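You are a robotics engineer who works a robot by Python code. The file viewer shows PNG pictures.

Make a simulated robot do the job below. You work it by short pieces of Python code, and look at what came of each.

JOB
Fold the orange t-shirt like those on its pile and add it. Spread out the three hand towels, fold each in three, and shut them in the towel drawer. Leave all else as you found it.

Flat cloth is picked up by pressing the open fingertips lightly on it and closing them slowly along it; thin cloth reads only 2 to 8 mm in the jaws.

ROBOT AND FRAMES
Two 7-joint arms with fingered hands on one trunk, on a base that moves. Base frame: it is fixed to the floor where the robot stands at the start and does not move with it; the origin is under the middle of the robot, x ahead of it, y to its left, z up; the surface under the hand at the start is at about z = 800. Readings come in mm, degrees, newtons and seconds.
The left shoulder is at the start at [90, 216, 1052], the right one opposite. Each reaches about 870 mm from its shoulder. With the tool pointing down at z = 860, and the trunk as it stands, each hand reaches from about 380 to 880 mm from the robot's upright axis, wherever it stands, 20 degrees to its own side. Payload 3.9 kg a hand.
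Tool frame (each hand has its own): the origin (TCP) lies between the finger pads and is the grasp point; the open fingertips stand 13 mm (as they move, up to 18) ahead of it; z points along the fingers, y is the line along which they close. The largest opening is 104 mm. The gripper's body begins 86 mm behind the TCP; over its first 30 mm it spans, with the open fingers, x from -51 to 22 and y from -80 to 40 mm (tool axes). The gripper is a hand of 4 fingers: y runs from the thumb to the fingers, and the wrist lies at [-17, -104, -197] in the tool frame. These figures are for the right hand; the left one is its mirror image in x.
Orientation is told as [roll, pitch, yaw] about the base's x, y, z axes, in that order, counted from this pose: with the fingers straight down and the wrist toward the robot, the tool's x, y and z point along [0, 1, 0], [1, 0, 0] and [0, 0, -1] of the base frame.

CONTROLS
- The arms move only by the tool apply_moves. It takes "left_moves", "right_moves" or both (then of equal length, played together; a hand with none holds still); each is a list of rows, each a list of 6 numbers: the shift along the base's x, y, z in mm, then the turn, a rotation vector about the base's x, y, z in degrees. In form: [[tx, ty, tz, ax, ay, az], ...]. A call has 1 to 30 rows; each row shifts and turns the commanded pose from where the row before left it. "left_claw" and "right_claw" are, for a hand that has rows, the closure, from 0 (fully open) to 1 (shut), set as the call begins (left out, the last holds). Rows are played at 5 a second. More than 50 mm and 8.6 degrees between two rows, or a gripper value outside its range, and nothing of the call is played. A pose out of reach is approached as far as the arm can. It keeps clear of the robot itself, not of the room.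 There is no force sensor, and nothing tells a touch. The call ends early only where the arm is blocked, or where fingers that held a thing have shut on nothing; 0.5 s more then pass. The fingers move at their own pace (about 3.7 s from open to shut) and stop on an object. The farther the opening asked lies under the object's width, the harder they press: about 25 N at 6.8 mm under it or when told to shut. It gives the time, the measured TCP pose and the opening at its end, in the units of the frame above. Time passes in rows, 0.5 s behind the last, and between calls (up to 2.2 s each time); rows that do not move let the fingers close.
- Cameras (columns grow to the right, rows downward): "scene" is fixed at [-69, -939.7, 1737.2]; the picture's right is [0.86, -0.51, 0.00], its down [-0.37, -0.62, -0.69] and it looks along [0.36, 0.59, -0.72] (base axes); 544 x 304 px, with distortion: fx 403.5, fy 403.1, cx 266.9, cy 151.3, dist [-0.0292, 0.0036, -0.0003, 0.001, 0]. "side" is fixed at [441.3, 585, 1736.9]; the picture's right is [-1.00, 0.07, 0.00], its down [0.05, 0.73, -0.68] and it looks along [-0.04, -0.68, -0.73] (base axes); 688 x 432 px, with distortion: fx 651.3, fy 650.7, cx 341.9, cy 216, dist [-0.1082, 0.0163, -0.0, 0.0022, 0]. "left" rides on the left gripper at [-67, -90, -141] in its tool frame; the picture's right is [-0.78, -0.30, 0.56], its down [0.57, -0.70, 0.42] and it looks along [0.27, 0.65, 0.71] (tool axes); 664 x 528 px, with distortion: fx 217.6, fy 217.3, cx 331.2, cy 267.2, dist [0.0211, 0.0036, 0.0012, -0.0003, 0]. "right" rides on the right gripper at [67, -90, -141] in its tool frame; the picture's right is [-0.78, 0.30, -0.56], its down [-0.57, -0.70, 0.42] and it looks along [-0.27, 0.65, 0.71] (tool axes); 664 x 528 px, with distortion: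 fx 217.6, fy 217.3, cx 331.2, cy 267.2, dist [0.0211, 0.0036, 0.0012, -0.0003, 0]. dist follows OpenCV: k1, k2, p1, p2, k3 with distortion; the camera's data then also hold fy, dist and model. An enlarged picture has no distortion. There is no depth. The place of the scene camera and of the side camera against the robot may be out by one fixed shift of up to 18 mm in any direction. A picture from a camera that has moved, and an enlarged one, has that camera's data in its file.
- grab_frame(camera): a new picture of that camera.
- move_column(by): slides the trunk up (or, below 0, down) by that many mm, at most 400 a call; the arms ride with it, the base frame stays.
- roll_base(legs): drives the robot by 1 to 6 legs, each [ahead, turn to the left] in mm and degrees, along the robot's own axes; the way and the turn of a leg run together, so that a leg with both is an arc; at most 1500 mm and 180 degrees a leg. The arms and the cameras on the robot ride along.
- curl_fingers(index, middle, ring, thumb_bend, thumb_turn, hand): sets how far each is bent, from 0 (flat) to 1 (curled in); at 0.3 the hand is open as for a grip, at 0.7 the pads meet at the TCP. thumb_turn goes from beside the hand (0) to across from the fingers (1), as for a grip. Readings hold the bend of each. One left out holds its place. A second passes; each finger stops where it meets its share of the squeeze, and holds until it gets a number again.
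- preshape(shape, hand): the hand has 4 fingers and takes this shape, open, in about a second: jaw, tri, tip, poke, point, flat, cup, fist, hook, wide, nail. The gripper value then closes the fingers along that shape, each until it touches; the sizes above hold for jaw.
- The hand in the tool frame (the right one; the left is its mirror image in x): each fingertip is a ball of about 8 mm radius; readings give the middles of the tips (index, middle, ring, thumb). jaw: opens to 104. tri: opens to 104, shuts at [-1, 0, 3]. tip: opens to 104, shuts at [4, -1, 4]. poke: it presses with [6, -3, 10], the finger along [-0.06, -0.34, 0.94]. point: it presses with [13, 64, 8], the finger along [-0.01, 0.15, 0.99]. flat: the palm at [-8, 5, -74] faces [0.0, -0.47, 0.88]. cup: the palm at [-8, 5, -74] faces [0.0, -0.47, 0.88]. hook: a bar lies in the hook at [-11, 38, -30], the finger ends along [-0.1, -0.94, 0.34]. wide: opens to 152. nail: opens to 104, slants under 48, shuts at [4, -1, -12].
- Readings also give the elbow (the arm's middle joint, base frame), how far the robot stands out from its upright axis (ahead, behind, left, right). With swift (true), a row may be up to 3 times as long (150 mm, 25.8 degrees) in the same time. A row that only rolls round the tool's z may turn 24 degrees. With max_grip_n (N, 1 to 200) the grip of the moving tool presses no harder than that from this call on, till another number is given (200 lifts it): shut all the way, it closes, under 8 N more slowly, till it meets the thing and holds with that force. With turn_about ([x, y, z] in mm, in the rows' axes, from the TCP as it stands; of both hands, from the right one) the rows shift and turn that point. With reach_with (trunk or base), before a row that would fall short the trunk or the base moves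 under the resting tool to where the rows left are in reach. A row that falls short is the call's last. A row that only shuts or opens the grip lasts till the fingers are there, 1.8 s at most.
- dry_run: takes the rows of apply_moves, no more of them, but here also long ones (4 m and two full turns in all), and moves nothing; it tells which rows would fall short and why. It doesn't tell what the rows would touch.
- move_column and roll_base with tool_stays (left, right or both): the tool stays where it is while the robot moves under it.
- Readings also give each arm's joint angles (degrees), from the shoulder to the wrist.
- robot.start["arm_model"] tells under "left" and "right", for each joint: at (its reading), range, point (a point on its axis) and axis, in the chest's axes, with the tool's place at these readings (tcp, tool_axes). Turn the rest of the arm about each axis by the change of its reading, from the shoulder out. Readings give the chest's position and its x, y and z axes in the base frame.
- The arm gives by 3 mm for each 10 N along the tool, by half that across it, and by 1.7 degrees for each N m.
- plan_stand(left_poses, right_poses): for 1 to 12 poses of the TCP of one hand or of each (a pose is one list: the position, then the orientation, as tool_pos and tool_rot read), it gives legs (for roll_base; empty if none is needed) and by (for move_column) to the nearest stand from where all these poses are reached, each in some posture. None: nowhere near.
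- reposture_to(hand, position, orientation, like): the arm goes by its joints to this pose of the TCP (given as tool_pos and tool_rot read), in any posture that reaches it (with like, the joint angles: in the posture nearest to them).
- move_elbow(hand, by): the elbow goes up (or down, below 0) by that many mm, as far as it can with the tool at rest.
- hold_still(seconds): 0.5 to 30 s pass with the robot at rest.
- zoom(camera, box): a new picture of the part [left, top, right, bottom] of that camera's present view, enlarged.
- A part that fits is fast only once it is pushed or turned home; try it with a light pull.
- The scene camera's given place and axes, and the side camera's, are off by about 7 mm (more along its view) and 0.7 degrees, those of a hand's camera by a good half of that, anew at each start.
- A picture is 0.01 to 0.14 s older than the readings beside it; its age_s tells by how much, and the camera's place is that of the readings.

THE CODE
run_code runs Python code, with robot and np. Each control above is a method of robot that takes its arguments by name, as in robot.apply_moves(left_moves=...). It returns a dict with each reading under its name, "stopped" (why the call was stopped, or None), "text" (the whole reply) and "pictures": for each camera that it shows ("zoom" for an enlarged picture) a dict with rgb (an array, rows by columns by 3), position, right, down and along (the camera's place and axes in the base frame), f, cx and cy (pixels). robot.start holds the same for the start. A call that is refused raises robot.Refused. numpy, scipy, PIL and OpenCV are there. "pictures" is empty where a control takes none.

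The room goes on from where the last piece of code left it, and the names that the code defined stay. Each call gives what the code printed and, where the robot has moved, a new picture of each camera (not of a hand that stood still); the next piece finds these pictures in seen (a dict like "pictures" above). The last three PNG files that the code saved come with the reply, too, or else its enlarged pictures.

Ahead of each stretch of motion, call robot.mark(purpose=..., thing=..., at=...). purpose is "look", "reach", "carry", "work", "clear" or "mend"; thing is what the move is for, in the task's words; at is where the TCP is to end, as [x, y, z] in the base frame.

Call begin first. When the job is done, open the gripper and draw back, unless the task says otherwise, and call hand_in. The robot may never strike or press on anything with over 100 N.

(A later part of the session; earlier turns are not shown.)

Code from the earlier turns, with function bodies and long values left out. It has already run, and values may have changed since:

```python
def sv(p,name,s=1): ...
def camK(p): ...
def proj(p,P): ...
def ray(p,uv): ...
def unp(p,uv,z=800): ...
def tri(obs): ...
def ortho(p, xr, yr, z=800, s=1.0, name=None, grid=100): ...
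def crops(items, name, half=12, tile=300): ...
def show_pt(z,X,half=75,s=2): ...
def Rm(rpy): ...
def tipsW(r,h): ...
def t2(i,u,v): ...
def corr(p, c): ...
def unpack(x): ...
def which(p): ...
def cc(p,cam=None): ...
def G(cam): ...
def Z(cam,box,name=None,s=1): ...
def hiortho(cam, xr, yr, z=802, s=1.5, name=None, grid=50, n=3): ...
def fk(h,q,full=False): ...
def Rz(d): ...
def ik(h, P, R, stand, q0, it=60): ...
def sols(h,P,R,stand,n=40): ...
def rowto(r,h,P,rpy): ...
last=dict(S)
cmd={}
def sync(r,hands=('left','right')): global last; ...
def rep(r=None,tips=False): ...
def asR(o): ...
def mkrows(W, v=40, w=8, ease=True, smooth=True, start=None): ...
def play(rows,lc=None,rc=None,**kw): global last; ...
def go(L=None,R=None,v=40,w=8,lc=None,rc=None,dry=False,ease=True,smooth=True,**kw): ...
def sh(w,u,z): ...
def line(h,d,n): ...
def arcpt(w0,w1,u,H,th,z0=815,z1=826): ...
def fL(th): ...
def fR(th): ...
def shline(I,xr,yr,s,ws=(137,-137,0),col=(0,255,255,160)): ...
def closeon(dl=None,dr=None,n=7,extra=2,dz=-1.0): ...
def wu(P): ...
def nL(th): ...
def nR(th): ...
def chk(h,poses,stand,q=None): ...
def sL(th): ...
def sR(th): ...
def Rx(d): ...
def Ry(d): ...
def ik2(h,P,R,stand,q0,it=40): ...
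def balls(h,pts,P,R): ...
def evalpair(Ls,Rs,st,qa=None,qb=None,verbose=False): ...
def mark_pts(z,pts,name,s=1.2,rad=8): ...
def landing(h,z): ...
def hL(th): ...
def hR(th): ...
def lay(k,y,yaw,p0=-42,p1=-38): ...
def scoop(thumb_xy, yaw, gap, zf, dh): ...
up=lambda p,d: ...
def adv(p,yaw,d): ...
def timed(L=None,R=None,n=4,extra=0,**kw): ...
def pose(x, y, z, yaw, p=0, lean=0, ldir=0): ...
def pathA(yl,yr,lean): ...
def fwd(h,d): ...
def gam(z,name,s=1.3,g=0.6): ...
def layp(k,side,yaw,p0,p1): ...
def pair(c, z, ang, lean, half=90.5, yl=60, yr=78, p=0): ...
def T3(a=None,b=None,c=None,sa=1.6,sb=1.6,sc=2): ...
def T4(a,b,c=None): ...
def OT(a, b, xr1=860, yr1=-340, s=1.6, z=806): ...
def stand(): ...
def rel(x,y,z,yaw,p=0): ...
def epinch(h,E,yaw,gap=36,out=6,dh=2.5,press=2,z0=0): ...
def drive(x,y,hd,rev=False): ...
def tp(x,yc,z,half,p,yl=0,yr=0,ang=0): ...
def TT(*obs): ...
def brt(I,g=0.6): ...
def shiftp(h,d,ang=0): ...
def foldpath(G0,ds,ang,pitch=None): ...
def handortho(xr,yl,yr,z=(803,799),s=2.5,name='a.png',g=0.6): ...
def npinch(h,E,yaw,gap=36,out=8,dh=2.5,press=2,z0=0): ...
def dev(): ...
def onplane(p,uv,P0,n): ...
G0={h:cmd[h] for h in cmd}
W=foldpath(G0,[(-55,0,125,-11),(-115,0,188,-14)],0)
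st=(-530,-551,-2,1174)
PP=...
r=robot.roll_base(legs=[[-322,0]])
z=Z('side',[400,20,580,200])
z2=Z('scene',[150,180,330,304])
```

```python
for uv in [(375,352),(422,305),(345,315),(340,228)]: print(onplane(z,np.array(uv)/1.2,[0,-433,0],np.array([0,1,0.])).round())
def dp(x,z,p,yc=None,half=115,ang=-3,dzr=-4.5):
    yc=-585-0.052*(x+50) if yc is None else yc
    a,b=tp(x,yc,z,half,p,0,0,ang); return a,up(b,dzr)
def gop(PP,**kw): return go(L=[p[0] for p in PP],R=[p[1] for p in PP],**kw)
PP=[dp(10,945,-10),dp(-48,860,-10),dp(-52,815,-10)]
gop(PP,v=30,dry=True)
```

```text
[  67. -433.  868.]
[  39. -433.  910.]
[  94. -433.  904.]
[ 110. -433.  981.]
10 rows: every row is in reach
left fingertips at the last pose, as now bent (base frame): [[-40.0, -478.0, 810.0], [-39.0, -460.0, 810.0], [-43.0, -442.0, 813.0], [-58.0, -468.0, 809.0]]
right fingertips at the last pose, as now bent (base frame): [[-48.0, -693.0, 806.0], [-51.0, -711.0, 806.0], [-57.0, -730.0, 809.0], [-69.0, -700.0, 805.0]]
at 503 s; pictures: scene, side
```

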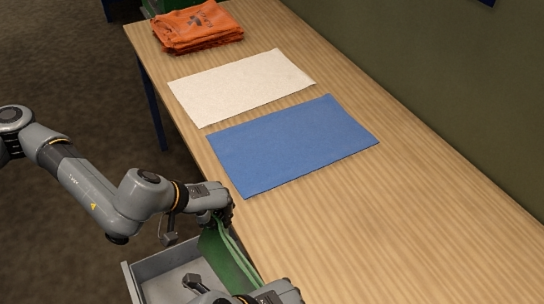

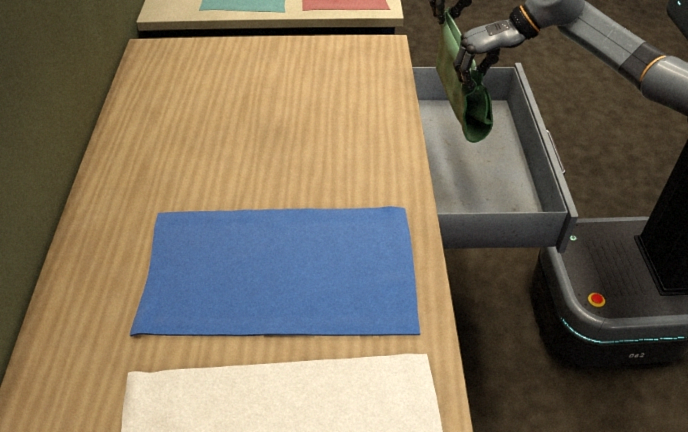

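```python
PP=[dp(15,945,-10),dp(-40,860,-10),dp(-40,800,-10),dp(2,762,-11),dp(40,715,-9),dp(52,692,-6)]
gop(PP,v=26,dry=True)
gop(PP,v=26); rep(); dev()
z=Z('side',[410,60,590,240]); gam(z,'a.png',1.2,0.7)
z2=Z('scene',[130,200,310,304]); gam(z2,'b.png',1.4,0.7)
```

```text
18 rows: every row is in reach
left fingertips at the last pose, as now bent (base frame): [[64.0, -484.0, 687.0], [65.0, -466.0, 687.0], [61.0, -447.0, 691.0], [45.0, -474.0, 687.0]]
right fingertips at the last pose, as now bent (base frame): [[55.0, -699.0, 683.0], [52.0, -716.0, 683.0], [47.0, -735.0, 686.0], [35.0, -706.0, 683.0]]
t 508.2 stopped None base [-533.4, -551.7, -1.6] chest [-531.9, -550.8, 1172.6]
  left [58.8, -476.0, 692.8] [0.1, -5.9, -3.2] gap 0.0 q [46, 42, -88, 90, 4, -51, 96] el [-237, -190, 1027]
  right [46.2, -705.1, 686.8] [-0.2, -6.0, -2.9] gap 0.0 q [38, 47, -80, 92, 1, -50, 93] el [-290, -951, 1015]
{'left': array([ 0.8, -0.5,  0.8]), 'right': array([ 0.2,  0. , -0.7])}
at 508 s; pictures: scene, right, left, side, a.png, b.png
```

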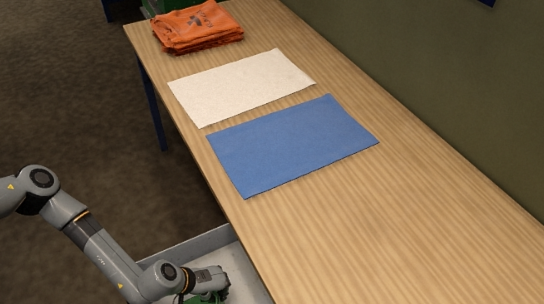

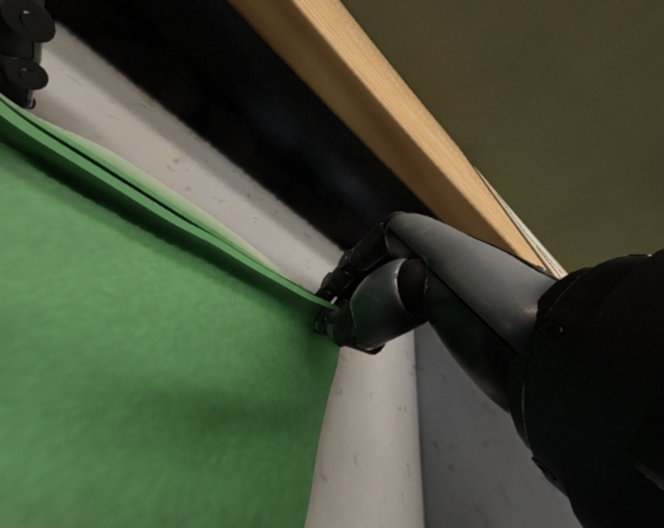

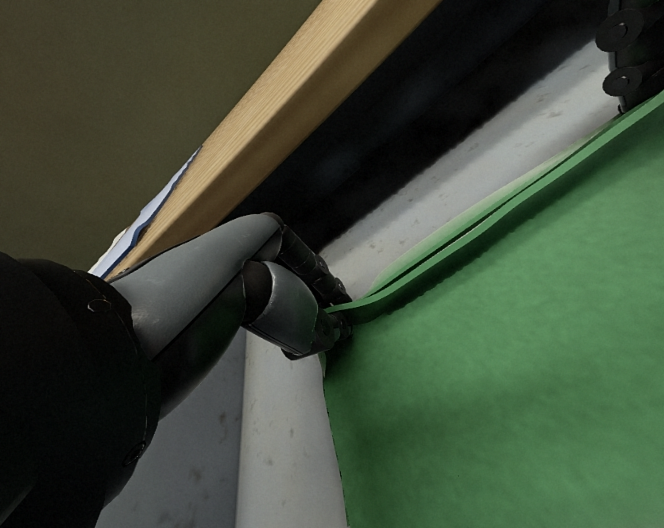

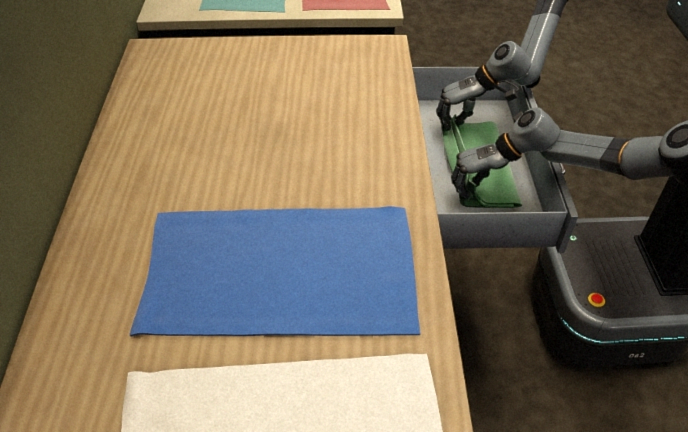

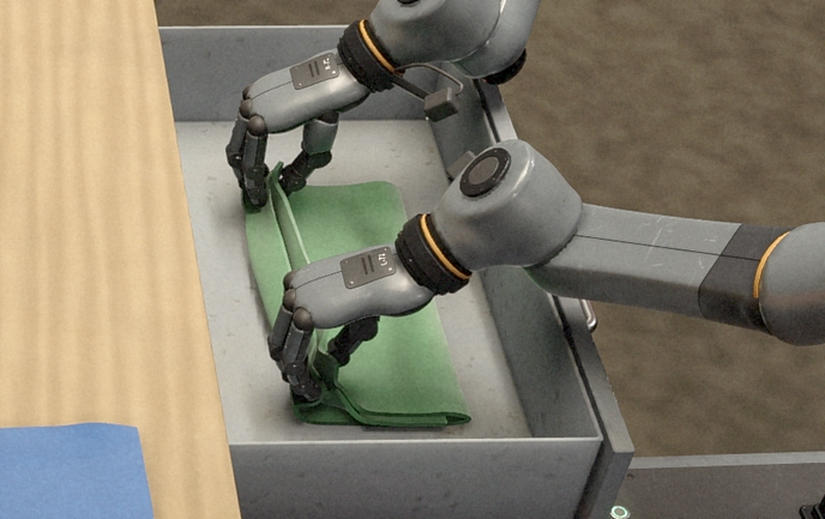

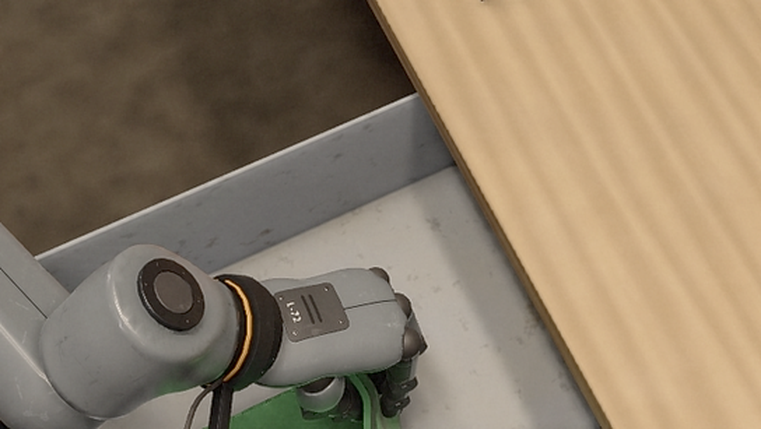

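```python
robot.mark(purpose='clear',thing='folded green hand towel',at=[50,-590,790])
play({h:line(h,fwd(h,14)+[0,0,0],7) for h in ('left','right')},lc=1-42/104,rc=1-42/104)
gop([dp(68,735,-6),dp(45,800,-6)],v=30); rep()
z=Z('side',[410,80,570,240]); gam(z,'a.png',1.2,0.7)
hiortho('side',(-200,200),(-850,-330),668,1.6,'b.png',50,3)
handortho((-130,150),(-640,-380),(-800,-540),(672,668),2.2,'c.png')
```

```text
t 512.2 stopped None base [-533.4, -551.7, -1.6] chest [-531.7, -551.1, 1172.9]
  left [51.3, -476.4, 799.8] [0.2, -6.0, -3.2] gap 42.5 q [53, 52, -84, 109, 15, -61, 91] el [-231, -157, 1080]
  right [39.8, -705.2, 794.9] [-0.1, -6.1, -3.0] gap 42.0 q [44, 58, -76, 111, 12, -61, 88] el [-287, -986, 1068]
at 512 s; pictures: scene, right, left, side, a.png, b.png, c.png
```

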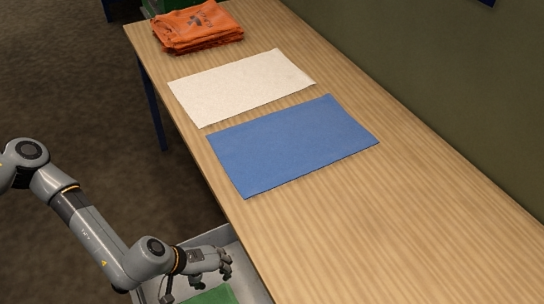

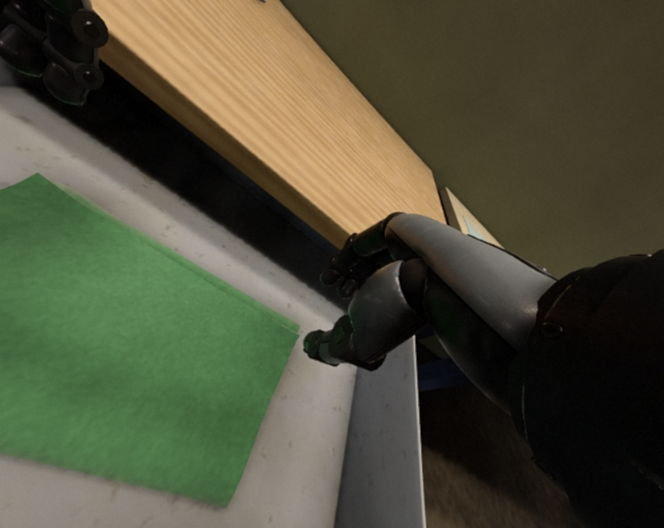

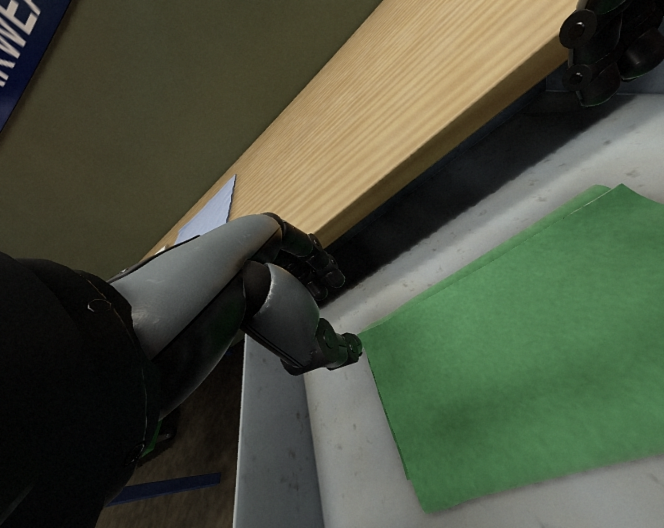

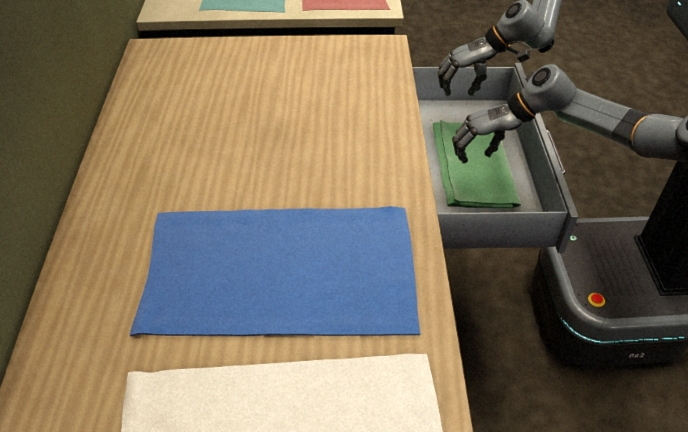

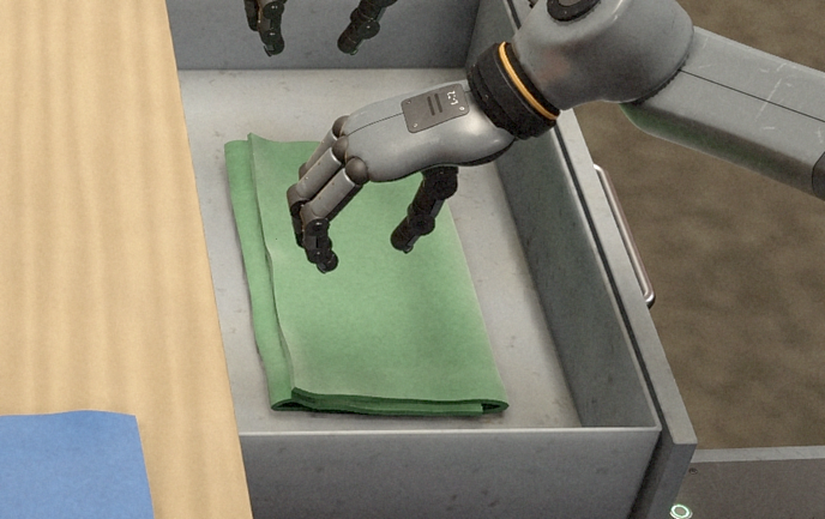

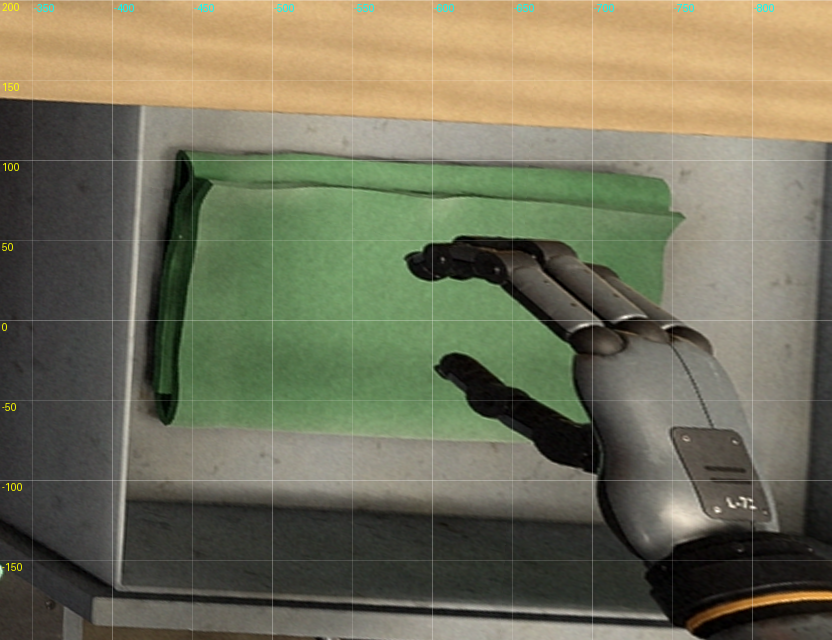

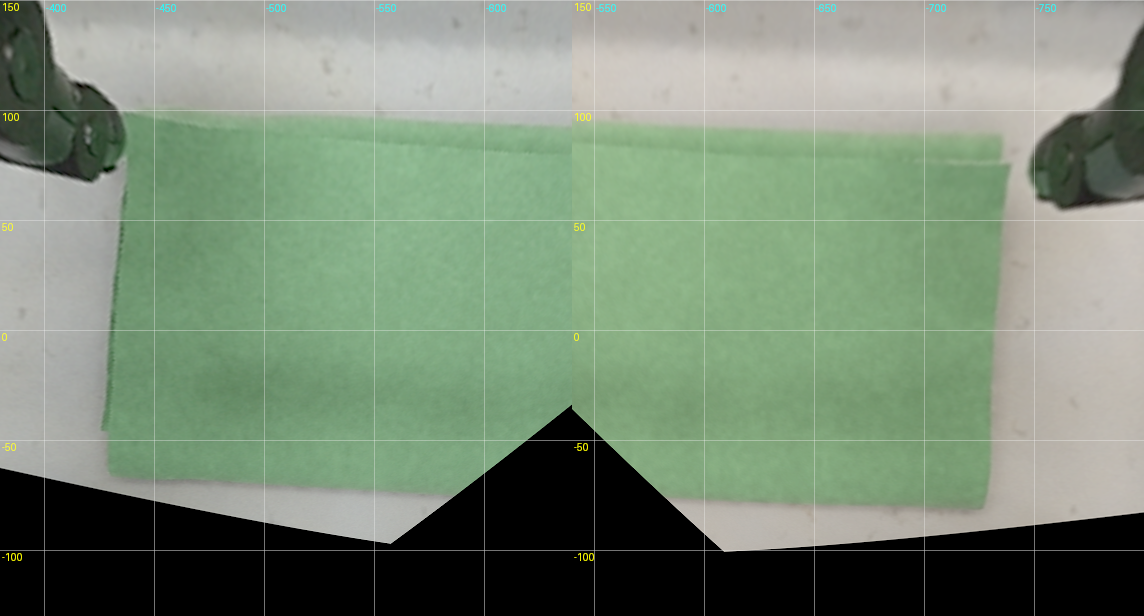

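```python
from scipy.optimize import least_squares
def sim_legs(s,legs,n=12):
    x,y,h=s[:3]; out=[(x,y,h)]
    for d,t in legs:
        for k in range(n):
            hm=np.radians(h+t/n/2); ch=d/n*(np.sinc(np.radians(t/n)/2/np.pi))
            x+=ch*np.cos(hm); y+=ch*np.sin(hm); h+=t/n; out.append((x,y,h))
    return np.array(out)
def scurve(goal,Rr=120,tail=0,head=0,rev=False,s=None):
    s=stand() if s is None else s; sg=-1 if rev else 1
    def mk(v):
        a,d=v; b=goal[2]-s[2]-a
        L=[[sg*head,0],[sg*Rr*abs(np.radians(a)),a],[sg*d,0],[sg*Rr*abs(np.radians(b)),b],[sg*tail,0]]
        return [l for l in L if abs(l[0])>0.5 or abs(l[1])>0.5]
    a0=np.degrees(np.arctan2(sg*(goal[1]-s[1]),sg*(goal[0]-s[0])))-s[2]
    o=least_squares(lambda v:sim_legs(s,mk(v))[-1][:2]-np.array(goal[:2]),[a0,200],bounds=([-130,0],[130,2000]))
    return [[round(float(a),1),round(float(b),1)] for a,b in mk(o.x)],o.cost
DR=np.array([[-150,-297],[-182,-880],[160,-900],[190,-315]])
def colclear(tr):
    obs=np.r_[np.linspace([-140,-297],[-172,-880],40),np.linspace([-140,-297],[180,-314],30),np.linspace([-192,-495],[-200,-655],10)]
    best=1e9
    for x,y,h in tr:
        q=(obs-[x,y])@Rz(h)[:2,:2]
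        d=np.hypot(np.maximum(np.maximum(q[:,0]+105,-245-q[:,0]),0),np.maximum(abs(q[:,1])-75,0)).min(); best=min(best,d)
    return best
legs,c=scurve((-28,-140,-2.3),120,tail=130); tr=sim_legs(stand(),legs); print(legs,c,colclear(tr))
for x,y,h in tr[::5]: print(np.round([x,y,h]),[np.round(np.array([x,y])+Rz(h)[:2,:2]@[650,s_]) for s_ in (150,-150)])
hiortho('scene',(150,900),(-400,800),803,0.9,'a.png',50,3)
hiortho('side',(150,850),(-400,80),804,1.4,'b.png',50,3)
```

```text
[[132.8, 63.4], [329.7, 0.0], [134.2, -64.1], [130.0, 0.0]] 1.8175355256292112e-26 86.44243096701925
[-533. -552.   -2.] [array([ 121., -420.]), array([ 112., -720.])]
[-480. -541.   25.] [array([  47., -132.]), array([ 173., -404.])]
[-436. -507.   51.] [array([-146.,   94.]), array([ 87., -94.])]
[-385. -416.   62.] [array([-210.,  228.]), array([54., 86.])]
[-320. -295.   62.] [array([-145.,  349.]), array([119., 207.])]
[-263. -188.   56.] [array([-29., 436.]), array([221., 271.])]
[-222. -150.   30.] [array([268., 302.]), array([416.,  42.])]
[-169. -135.    3.] [array([472.,  50.]), array([ 488., -250.])]
[-115. -136.   -2.] [array([541., -13.]), array([ 529., -312.])]
[ -61. -139.   -2.] [array([595., -15.]), array([ 583., -315.])]
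at 512 s; pictures: a.png, b.png
```

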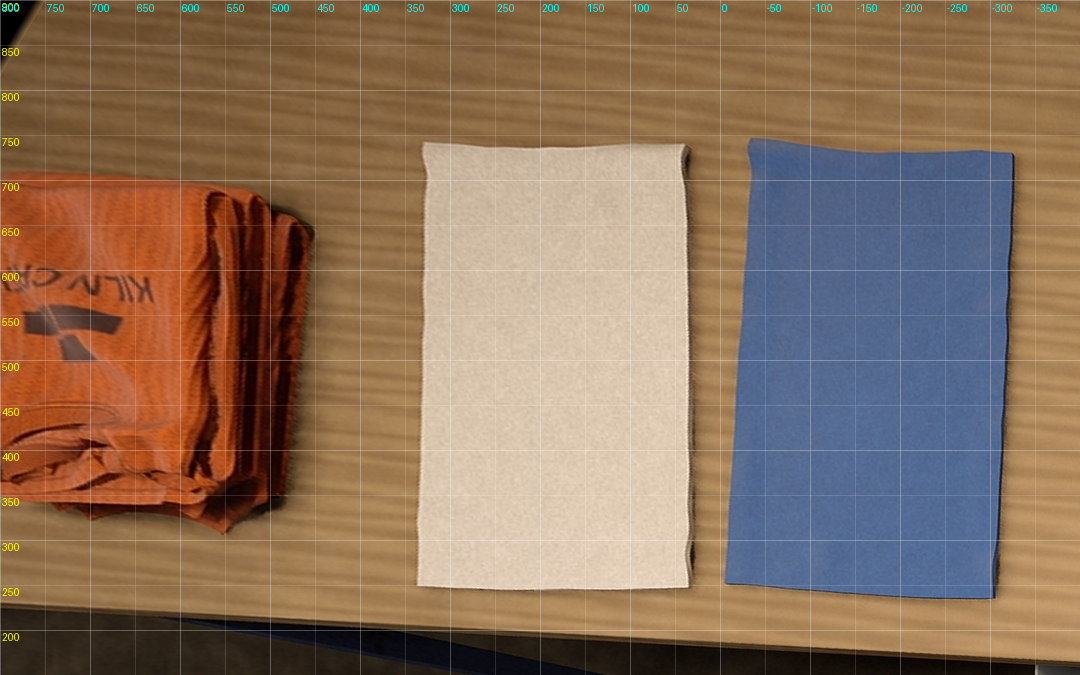

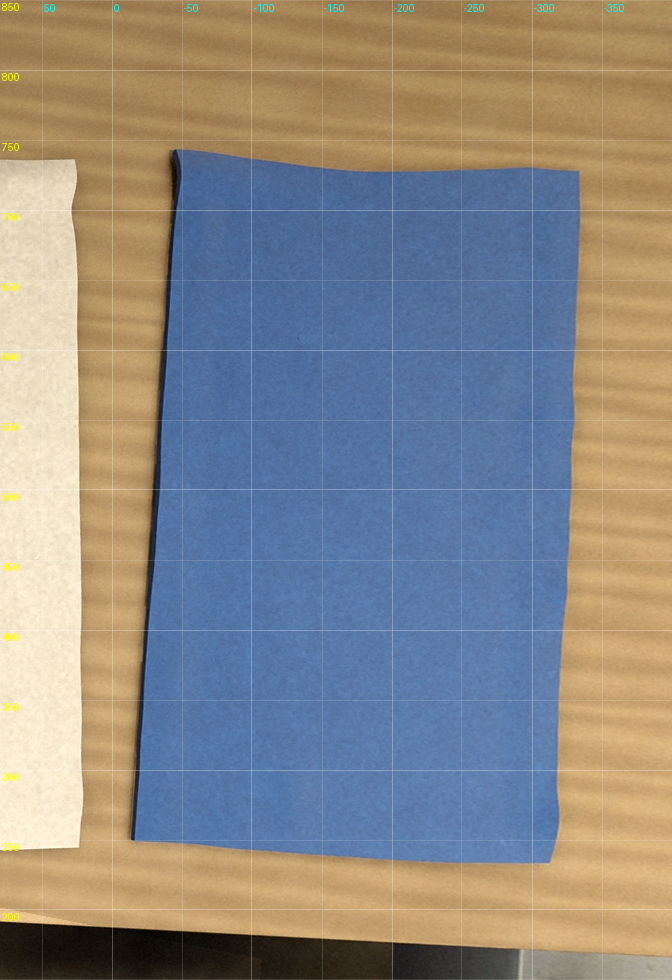

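```python
robot.mark(purpose='reach',thing='blue hand towel: far edge',at=[720,-182,815])
gop([dp(55,860,-5),dp(110,900,-2,yc=-572,ang=-1.6)],v=35,lc=1-36/104,rc=1-36/104)
r=robot.roll_base(legs=legs); sync(r); rep(); print(r['text'][:300])
```

```text
t 523.7 stopped None base [-29.5, -151.5, -3.0] chest [-32.4, -151.6, 1173.1]
  left [615.2, -73.0, 899.1] [-0.1, -1.9, -2.7] gap 36.2 q [64, 55, -76, 105, 39, -64, 77] el [300, 230, 1135]
  right [602.9, -301.9, 895.6] [0.0, -1.9, -3.1] gap 36.2 q [60, 55, -72, 106, 37, -65, 75] el [253, -568, 1119]
time: 523.7
left_tool_pos: [615.2, -73.0, 899.1]
left_tool_rot: [-0.1, -1.9, -2.7]
left_finger_gap: 36.2
left_shape: jaw
left_bend: [0.57, 0.56, 0.57, 0.56, 1.0]
left_fingertips: [[-9.4, 25.0, 4.0], [10.8, 25.8, 2.8], [32.3, 25.8, 0.0], [-0.5, -26.5, 3.4]]
left_joint angles: [64.5, 55.3, -76.3, 105.
at 524 s; pictures: scene, right, left, side
```

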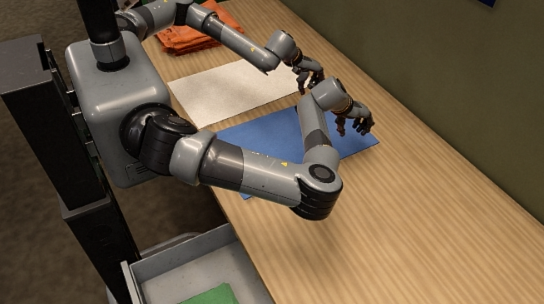

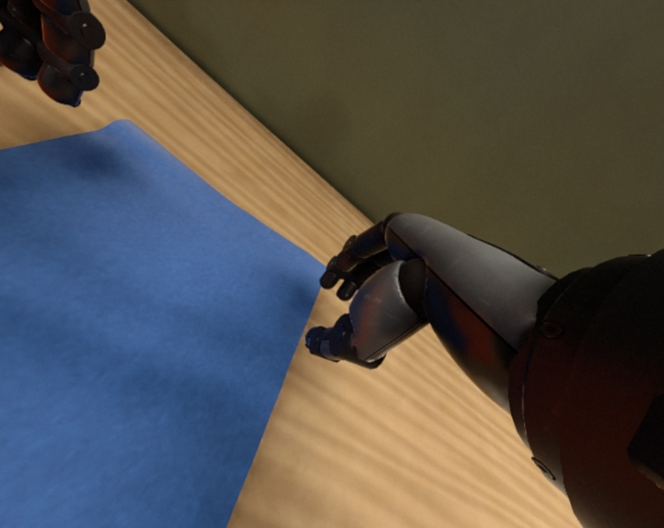

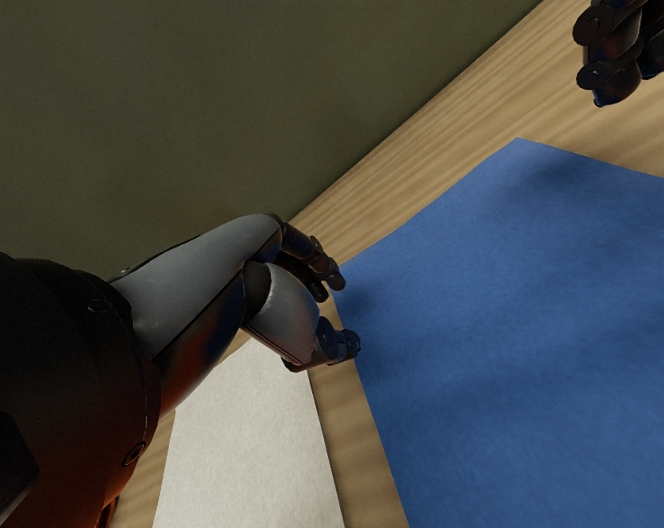

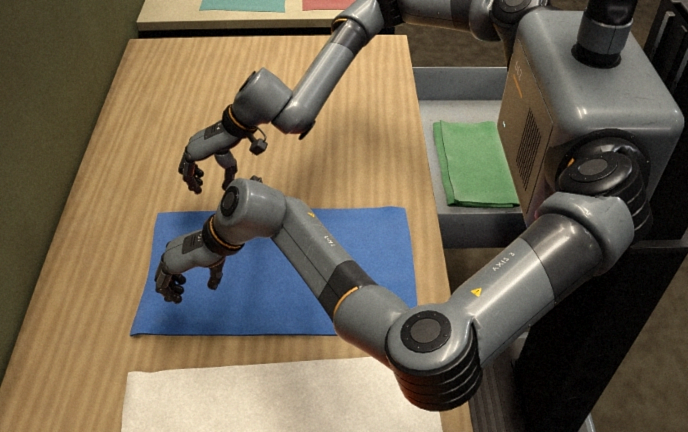

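```python
handortho((600,800),(-220,20),(-380,-140),(806,802))
```

```text
at 524 s; pictures: a.png
```

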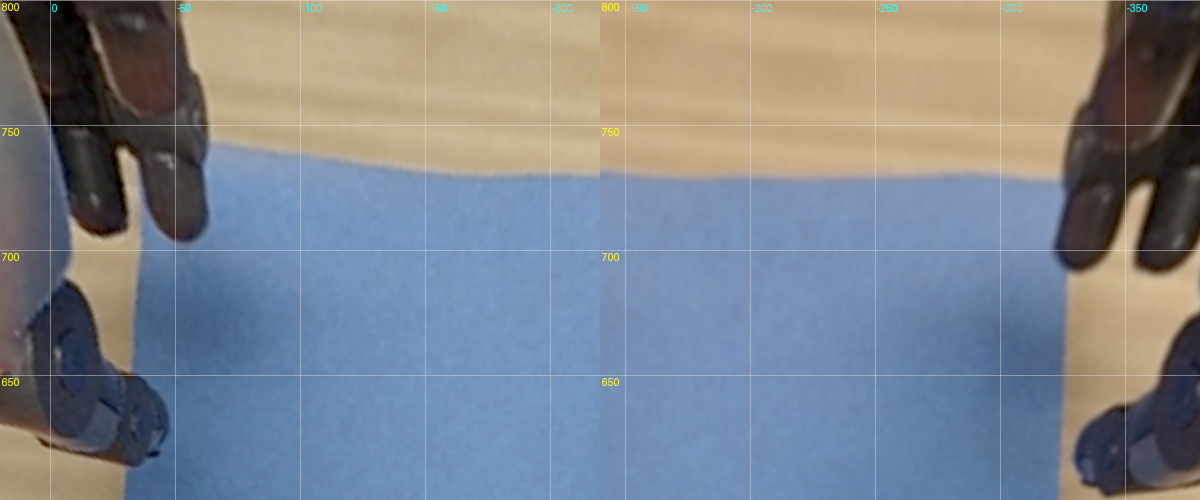

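```python
PL=epinch('left',(741,-71),-2.6,out=9); PR=epinch('right',(730,-298),-2.6,out=9)
go(L=[up(PL,24),PL],R=[up(PR,24),PR],v=26); rep(); dev()
```

```text
t 525.8 stopped None base [-29.6, -151.5, -3.0] chest [-33.5, -151.9, 1173.1]
  left [724.6, -71.2, 817.4] [0.0, 1.5, -3.0] gap 36.5 q [67, 33, -80, 62, 50, -48, 59] el [337, 130, 1099]
  right [712.8, -297.2, 811.4] [-0.1, 1.4, -2.8] gap 36.2 q [65, 31, -76, 61, 46, -50, 58] el [306, -460, 1086]
{'left': array([ 0.5, -1. ,  2.6]), 'right': array([-0.3,  0. ,  1.1])}
at 526 s; pictures: scene, right, left, side
```

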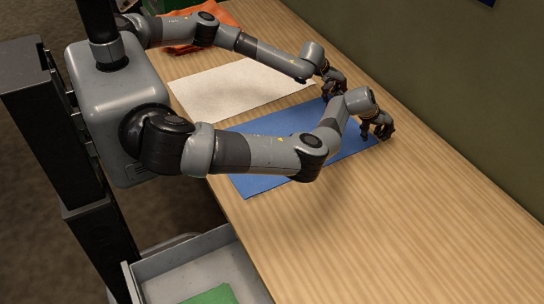

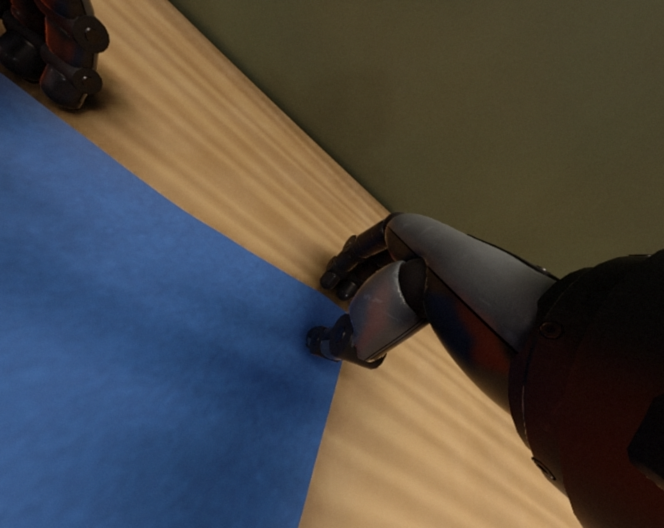

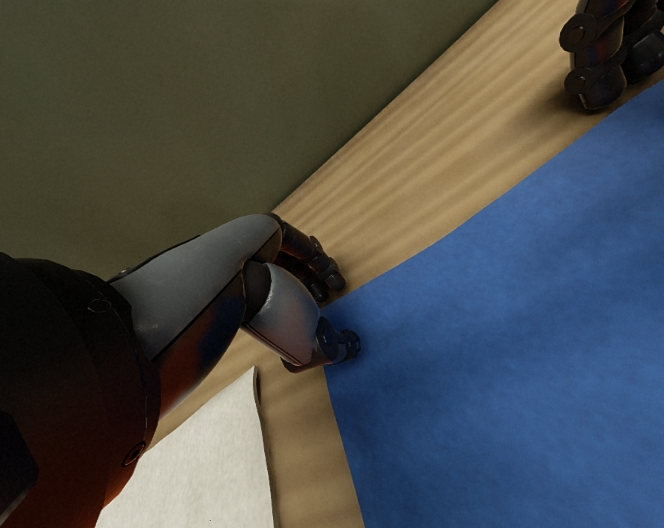

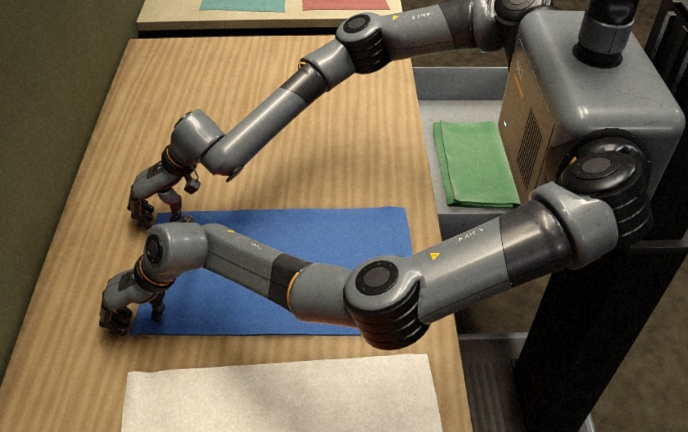

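```python
def close2(dl,dr,zl=0,zr=0,n=6,extra=2):
    rows={}
    for h,d,dz in (('left',dl,zl),('right',dr,zr)):
        a=np.r_[line(h,fwd(h,d),n),np.zeros((extra,6))]; a[0,2]+=dz; rows[h]=a
    return play(rows,lc=1,rc=1)
close2(-8,-8,-0.5,-2)
robot.mark(purpose='work',thing='blue hand towel: first fold',at=[458,-173,825])
G0={h:cmd[h] for h in cmd}
W=foldpath(G0,[(-22,0,55)],-2.4); go(L=W['left'],R=W['right'],v=22); rep()
Z('side',[90,170,330,350],'a.png')
```

```text
t 529.3 stopped None base [-29.6, -151.5, -3.0] chest [-31.8, -151.8, 1173.6]
  left [694.6, -69.3, 869.3] [0.1, 1.4, -2.9] gap 0.0 q [68, 43, -78, 80, 48, -56, 64] el [329, 174, 1125]
  right [683.7, -295.9, 863.0] [-0.1, 1.3, -2.9] gap 0.0 q [65, 40, -73, 78, 45, -58, 63] el [295, -503, 1108]
at 529 s; pictures: scene, right, left, side, a.png
```

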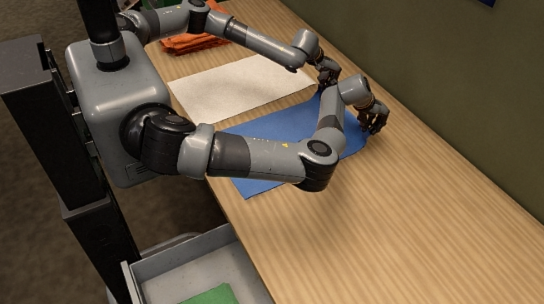

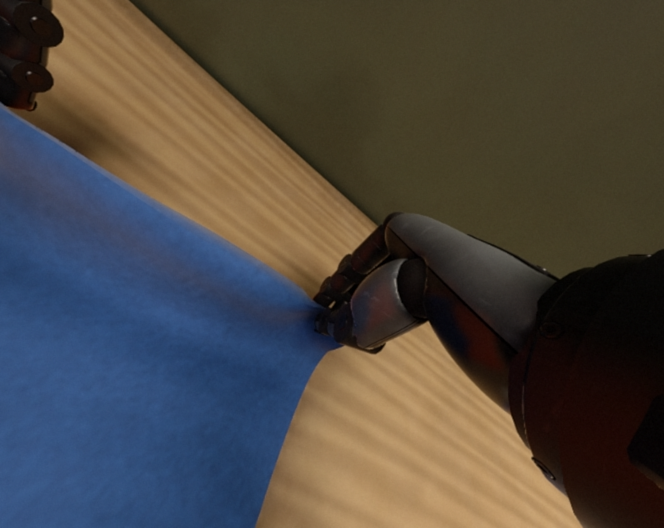

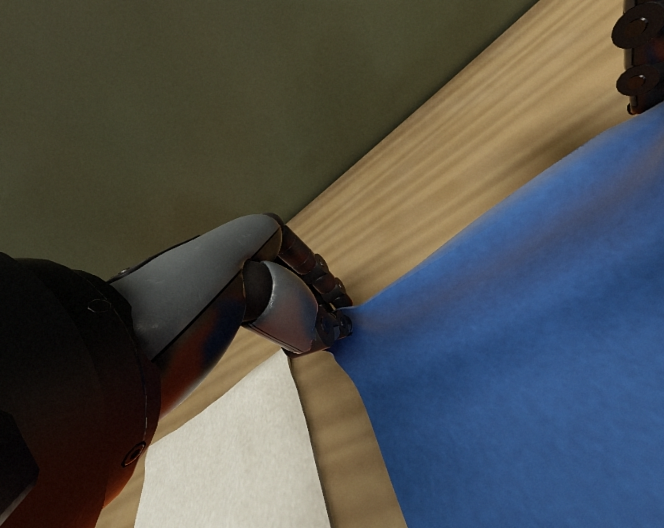

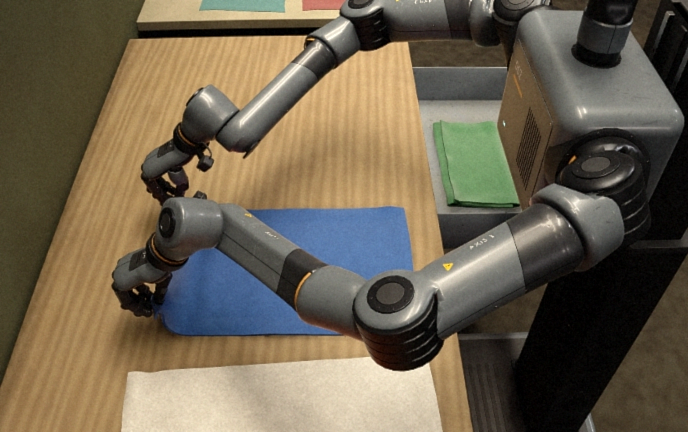

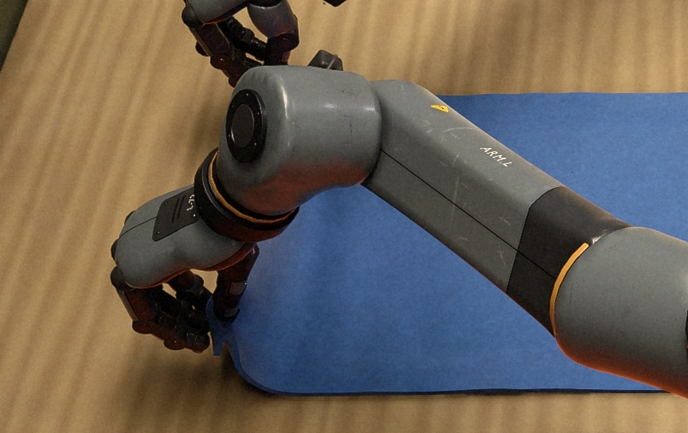

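```python
W=foldpath(G0,[(-70,0,100,-4),(-130,0,112,-8),(-205,0,62,-8),(-248,0,13,-6)],-2.4)
go(L=W['left'],R=W['right'],v=28,dry=True)
go(L=W['left'],R=W['right'],v=28); rep()
hiortho('side',(200,700),(-380,40),810,1.6,'a.png',50,3)
hiortho('scene',(200,700),(-380,40),810,1.6,'b.png',50,3)
handortho((380,640),(-220,20),(-380,-140),(814,810),2.2,'c.png')
```

```text
12 rows: every row is in reach
left fingertips at the last pose, as now bent (base frame): [[473.0, -67.0, 824.0], [473.0, -49.0, 822.0], [470.0, -31.0, 827.0], [456.0, -58.0, 823.0]]
right fingertips at the last pose, as now bent (base frame): [[463.0, -280.0, 816.0], [462.0, -298.0, 817.0], [458.0, -315.0, 821.0], [446.0, -288.0, 817.0]]
t 532.3 stopped None base [-29.6, -151.5, -3.0] chest [-31.9, -151.8, 1173.3]
  left [469.2, -59.6, 827.4] [0.0, -4.6, -2.7] gap 0.0 q [48, 64, -83, 129, 11, -70, 95] el [238, 282, 1098]
  right [458.5, -286.2, 821.1] [0.0, -4.5, -2.7] gap 0.0 q [43, 61, -79, 127, 10, -71, 92] el [190, -605, 1077]
at 532 s; pictures: scene, right, left, side, a.png, b.png, c.png
```

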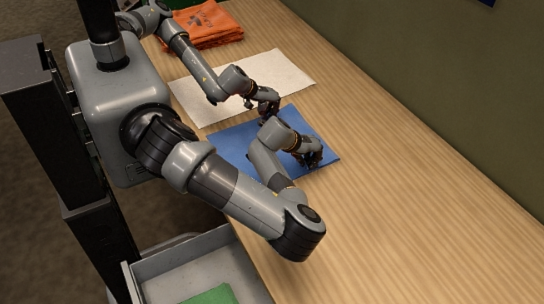

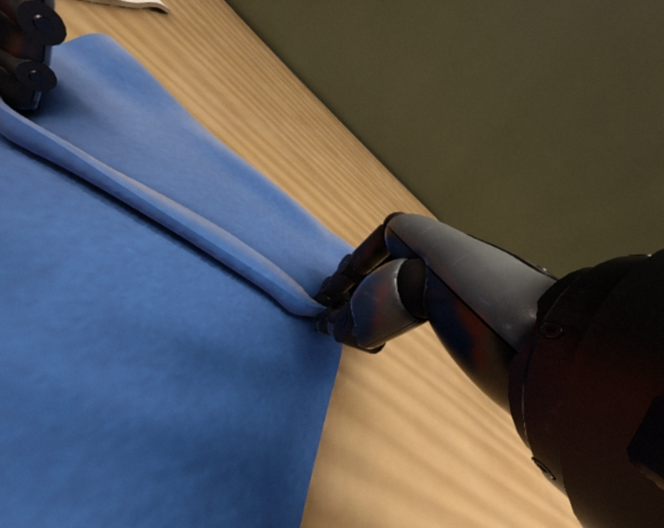

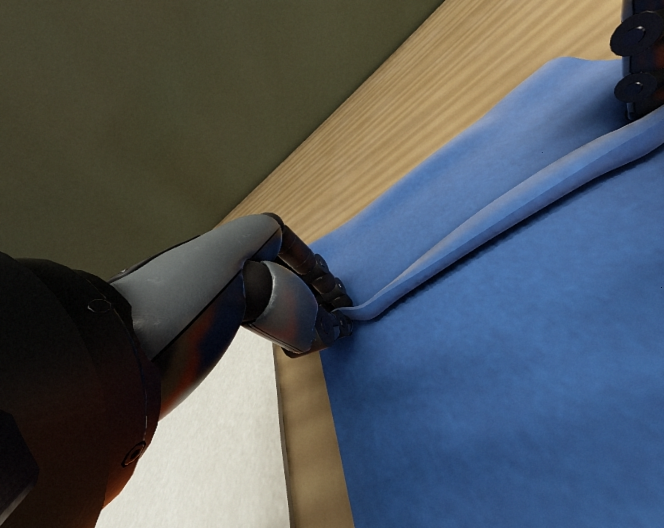

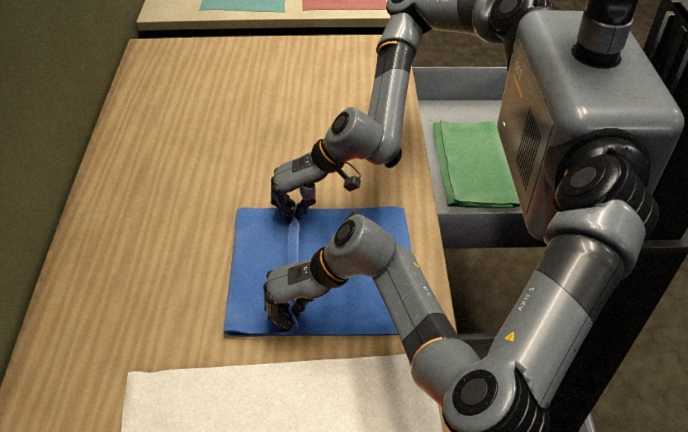

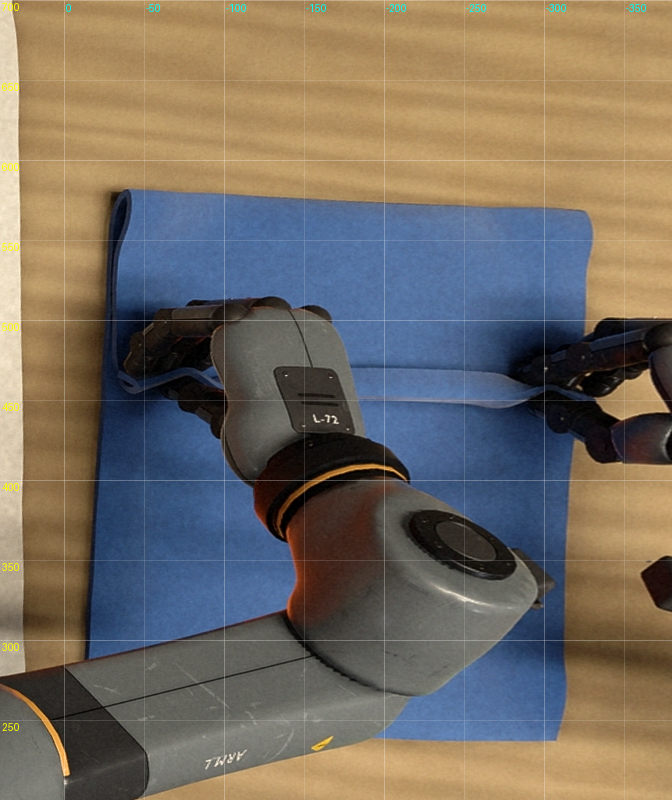

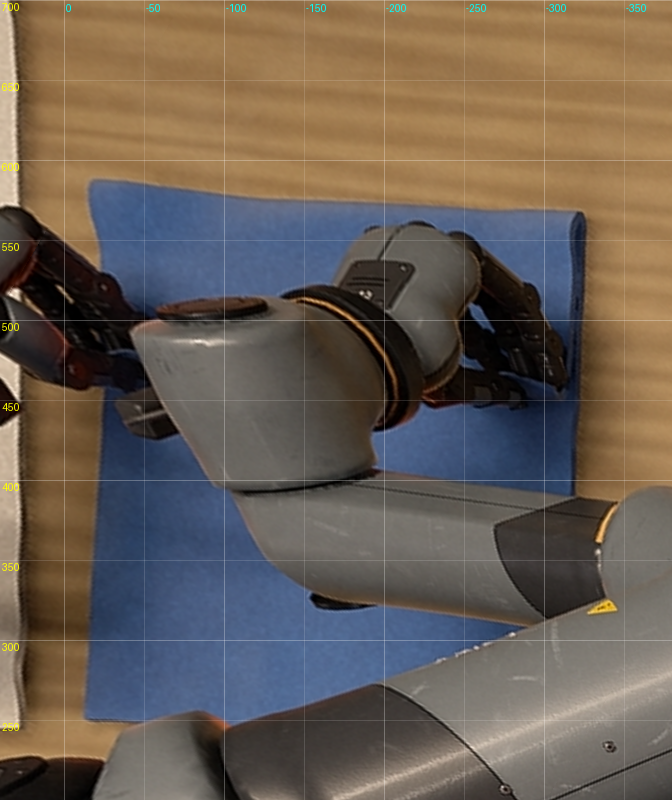

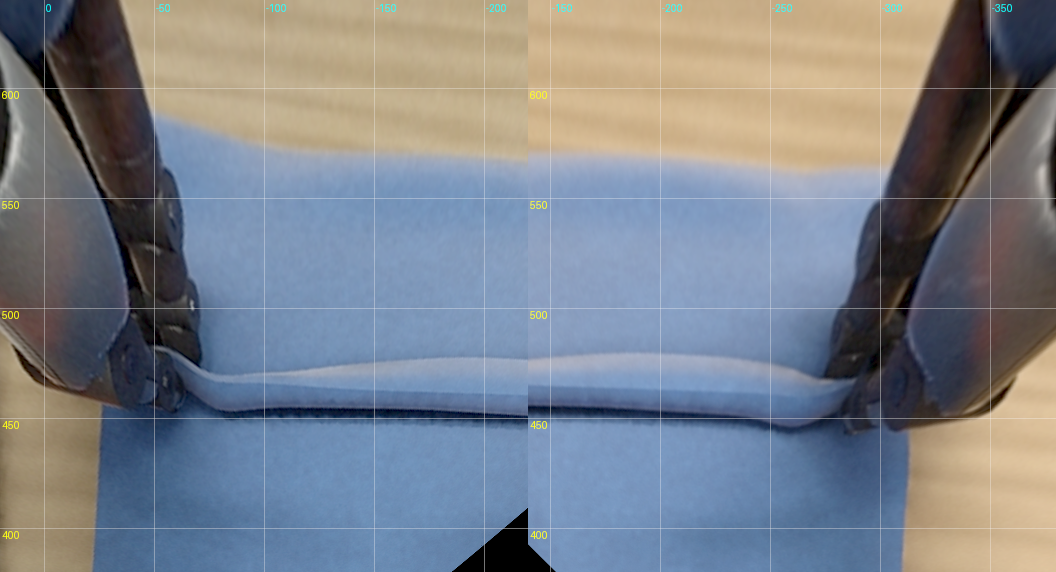

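```python
robot.mark(purpose='clear',thing='blue hand towel',at=[432,-172,880])
play({h:line(h,fwd(h,-20)+[0,0,0],6) for h in ('left','right')},lc=1-36/104,rc=1-36/104)
play({h:np.r_[line(h,fwd(h,-9)+[0,0,16],1),line(h,fwd(h,-3)+[0,0,40],2)] for h in ('left','right')}); rep()
hiortho('side',(200,700),(-380,40),810,1.6,'a.png',50,3)
```

```text
t 535.0 stopped None base [-29.6, -151.5, -3.0] chest [-31.7, -152.1, 1172.5]
  left [437.1, -57.2, 882.9] [0.1, -4.5, -2.7] gap 37.2 q [50, 70, -80, 141, 16, -76, 95] el [229, 298, 1125]
  right [426.2, -284.7, 876.2] [0.0, -4.4, -2.7] gap 34.5 q [45, 67, -76, 139, 15, -78, 92] el [181, -620, 1101]
at 535 s; pictures: scene, right, left, side, a.png
```

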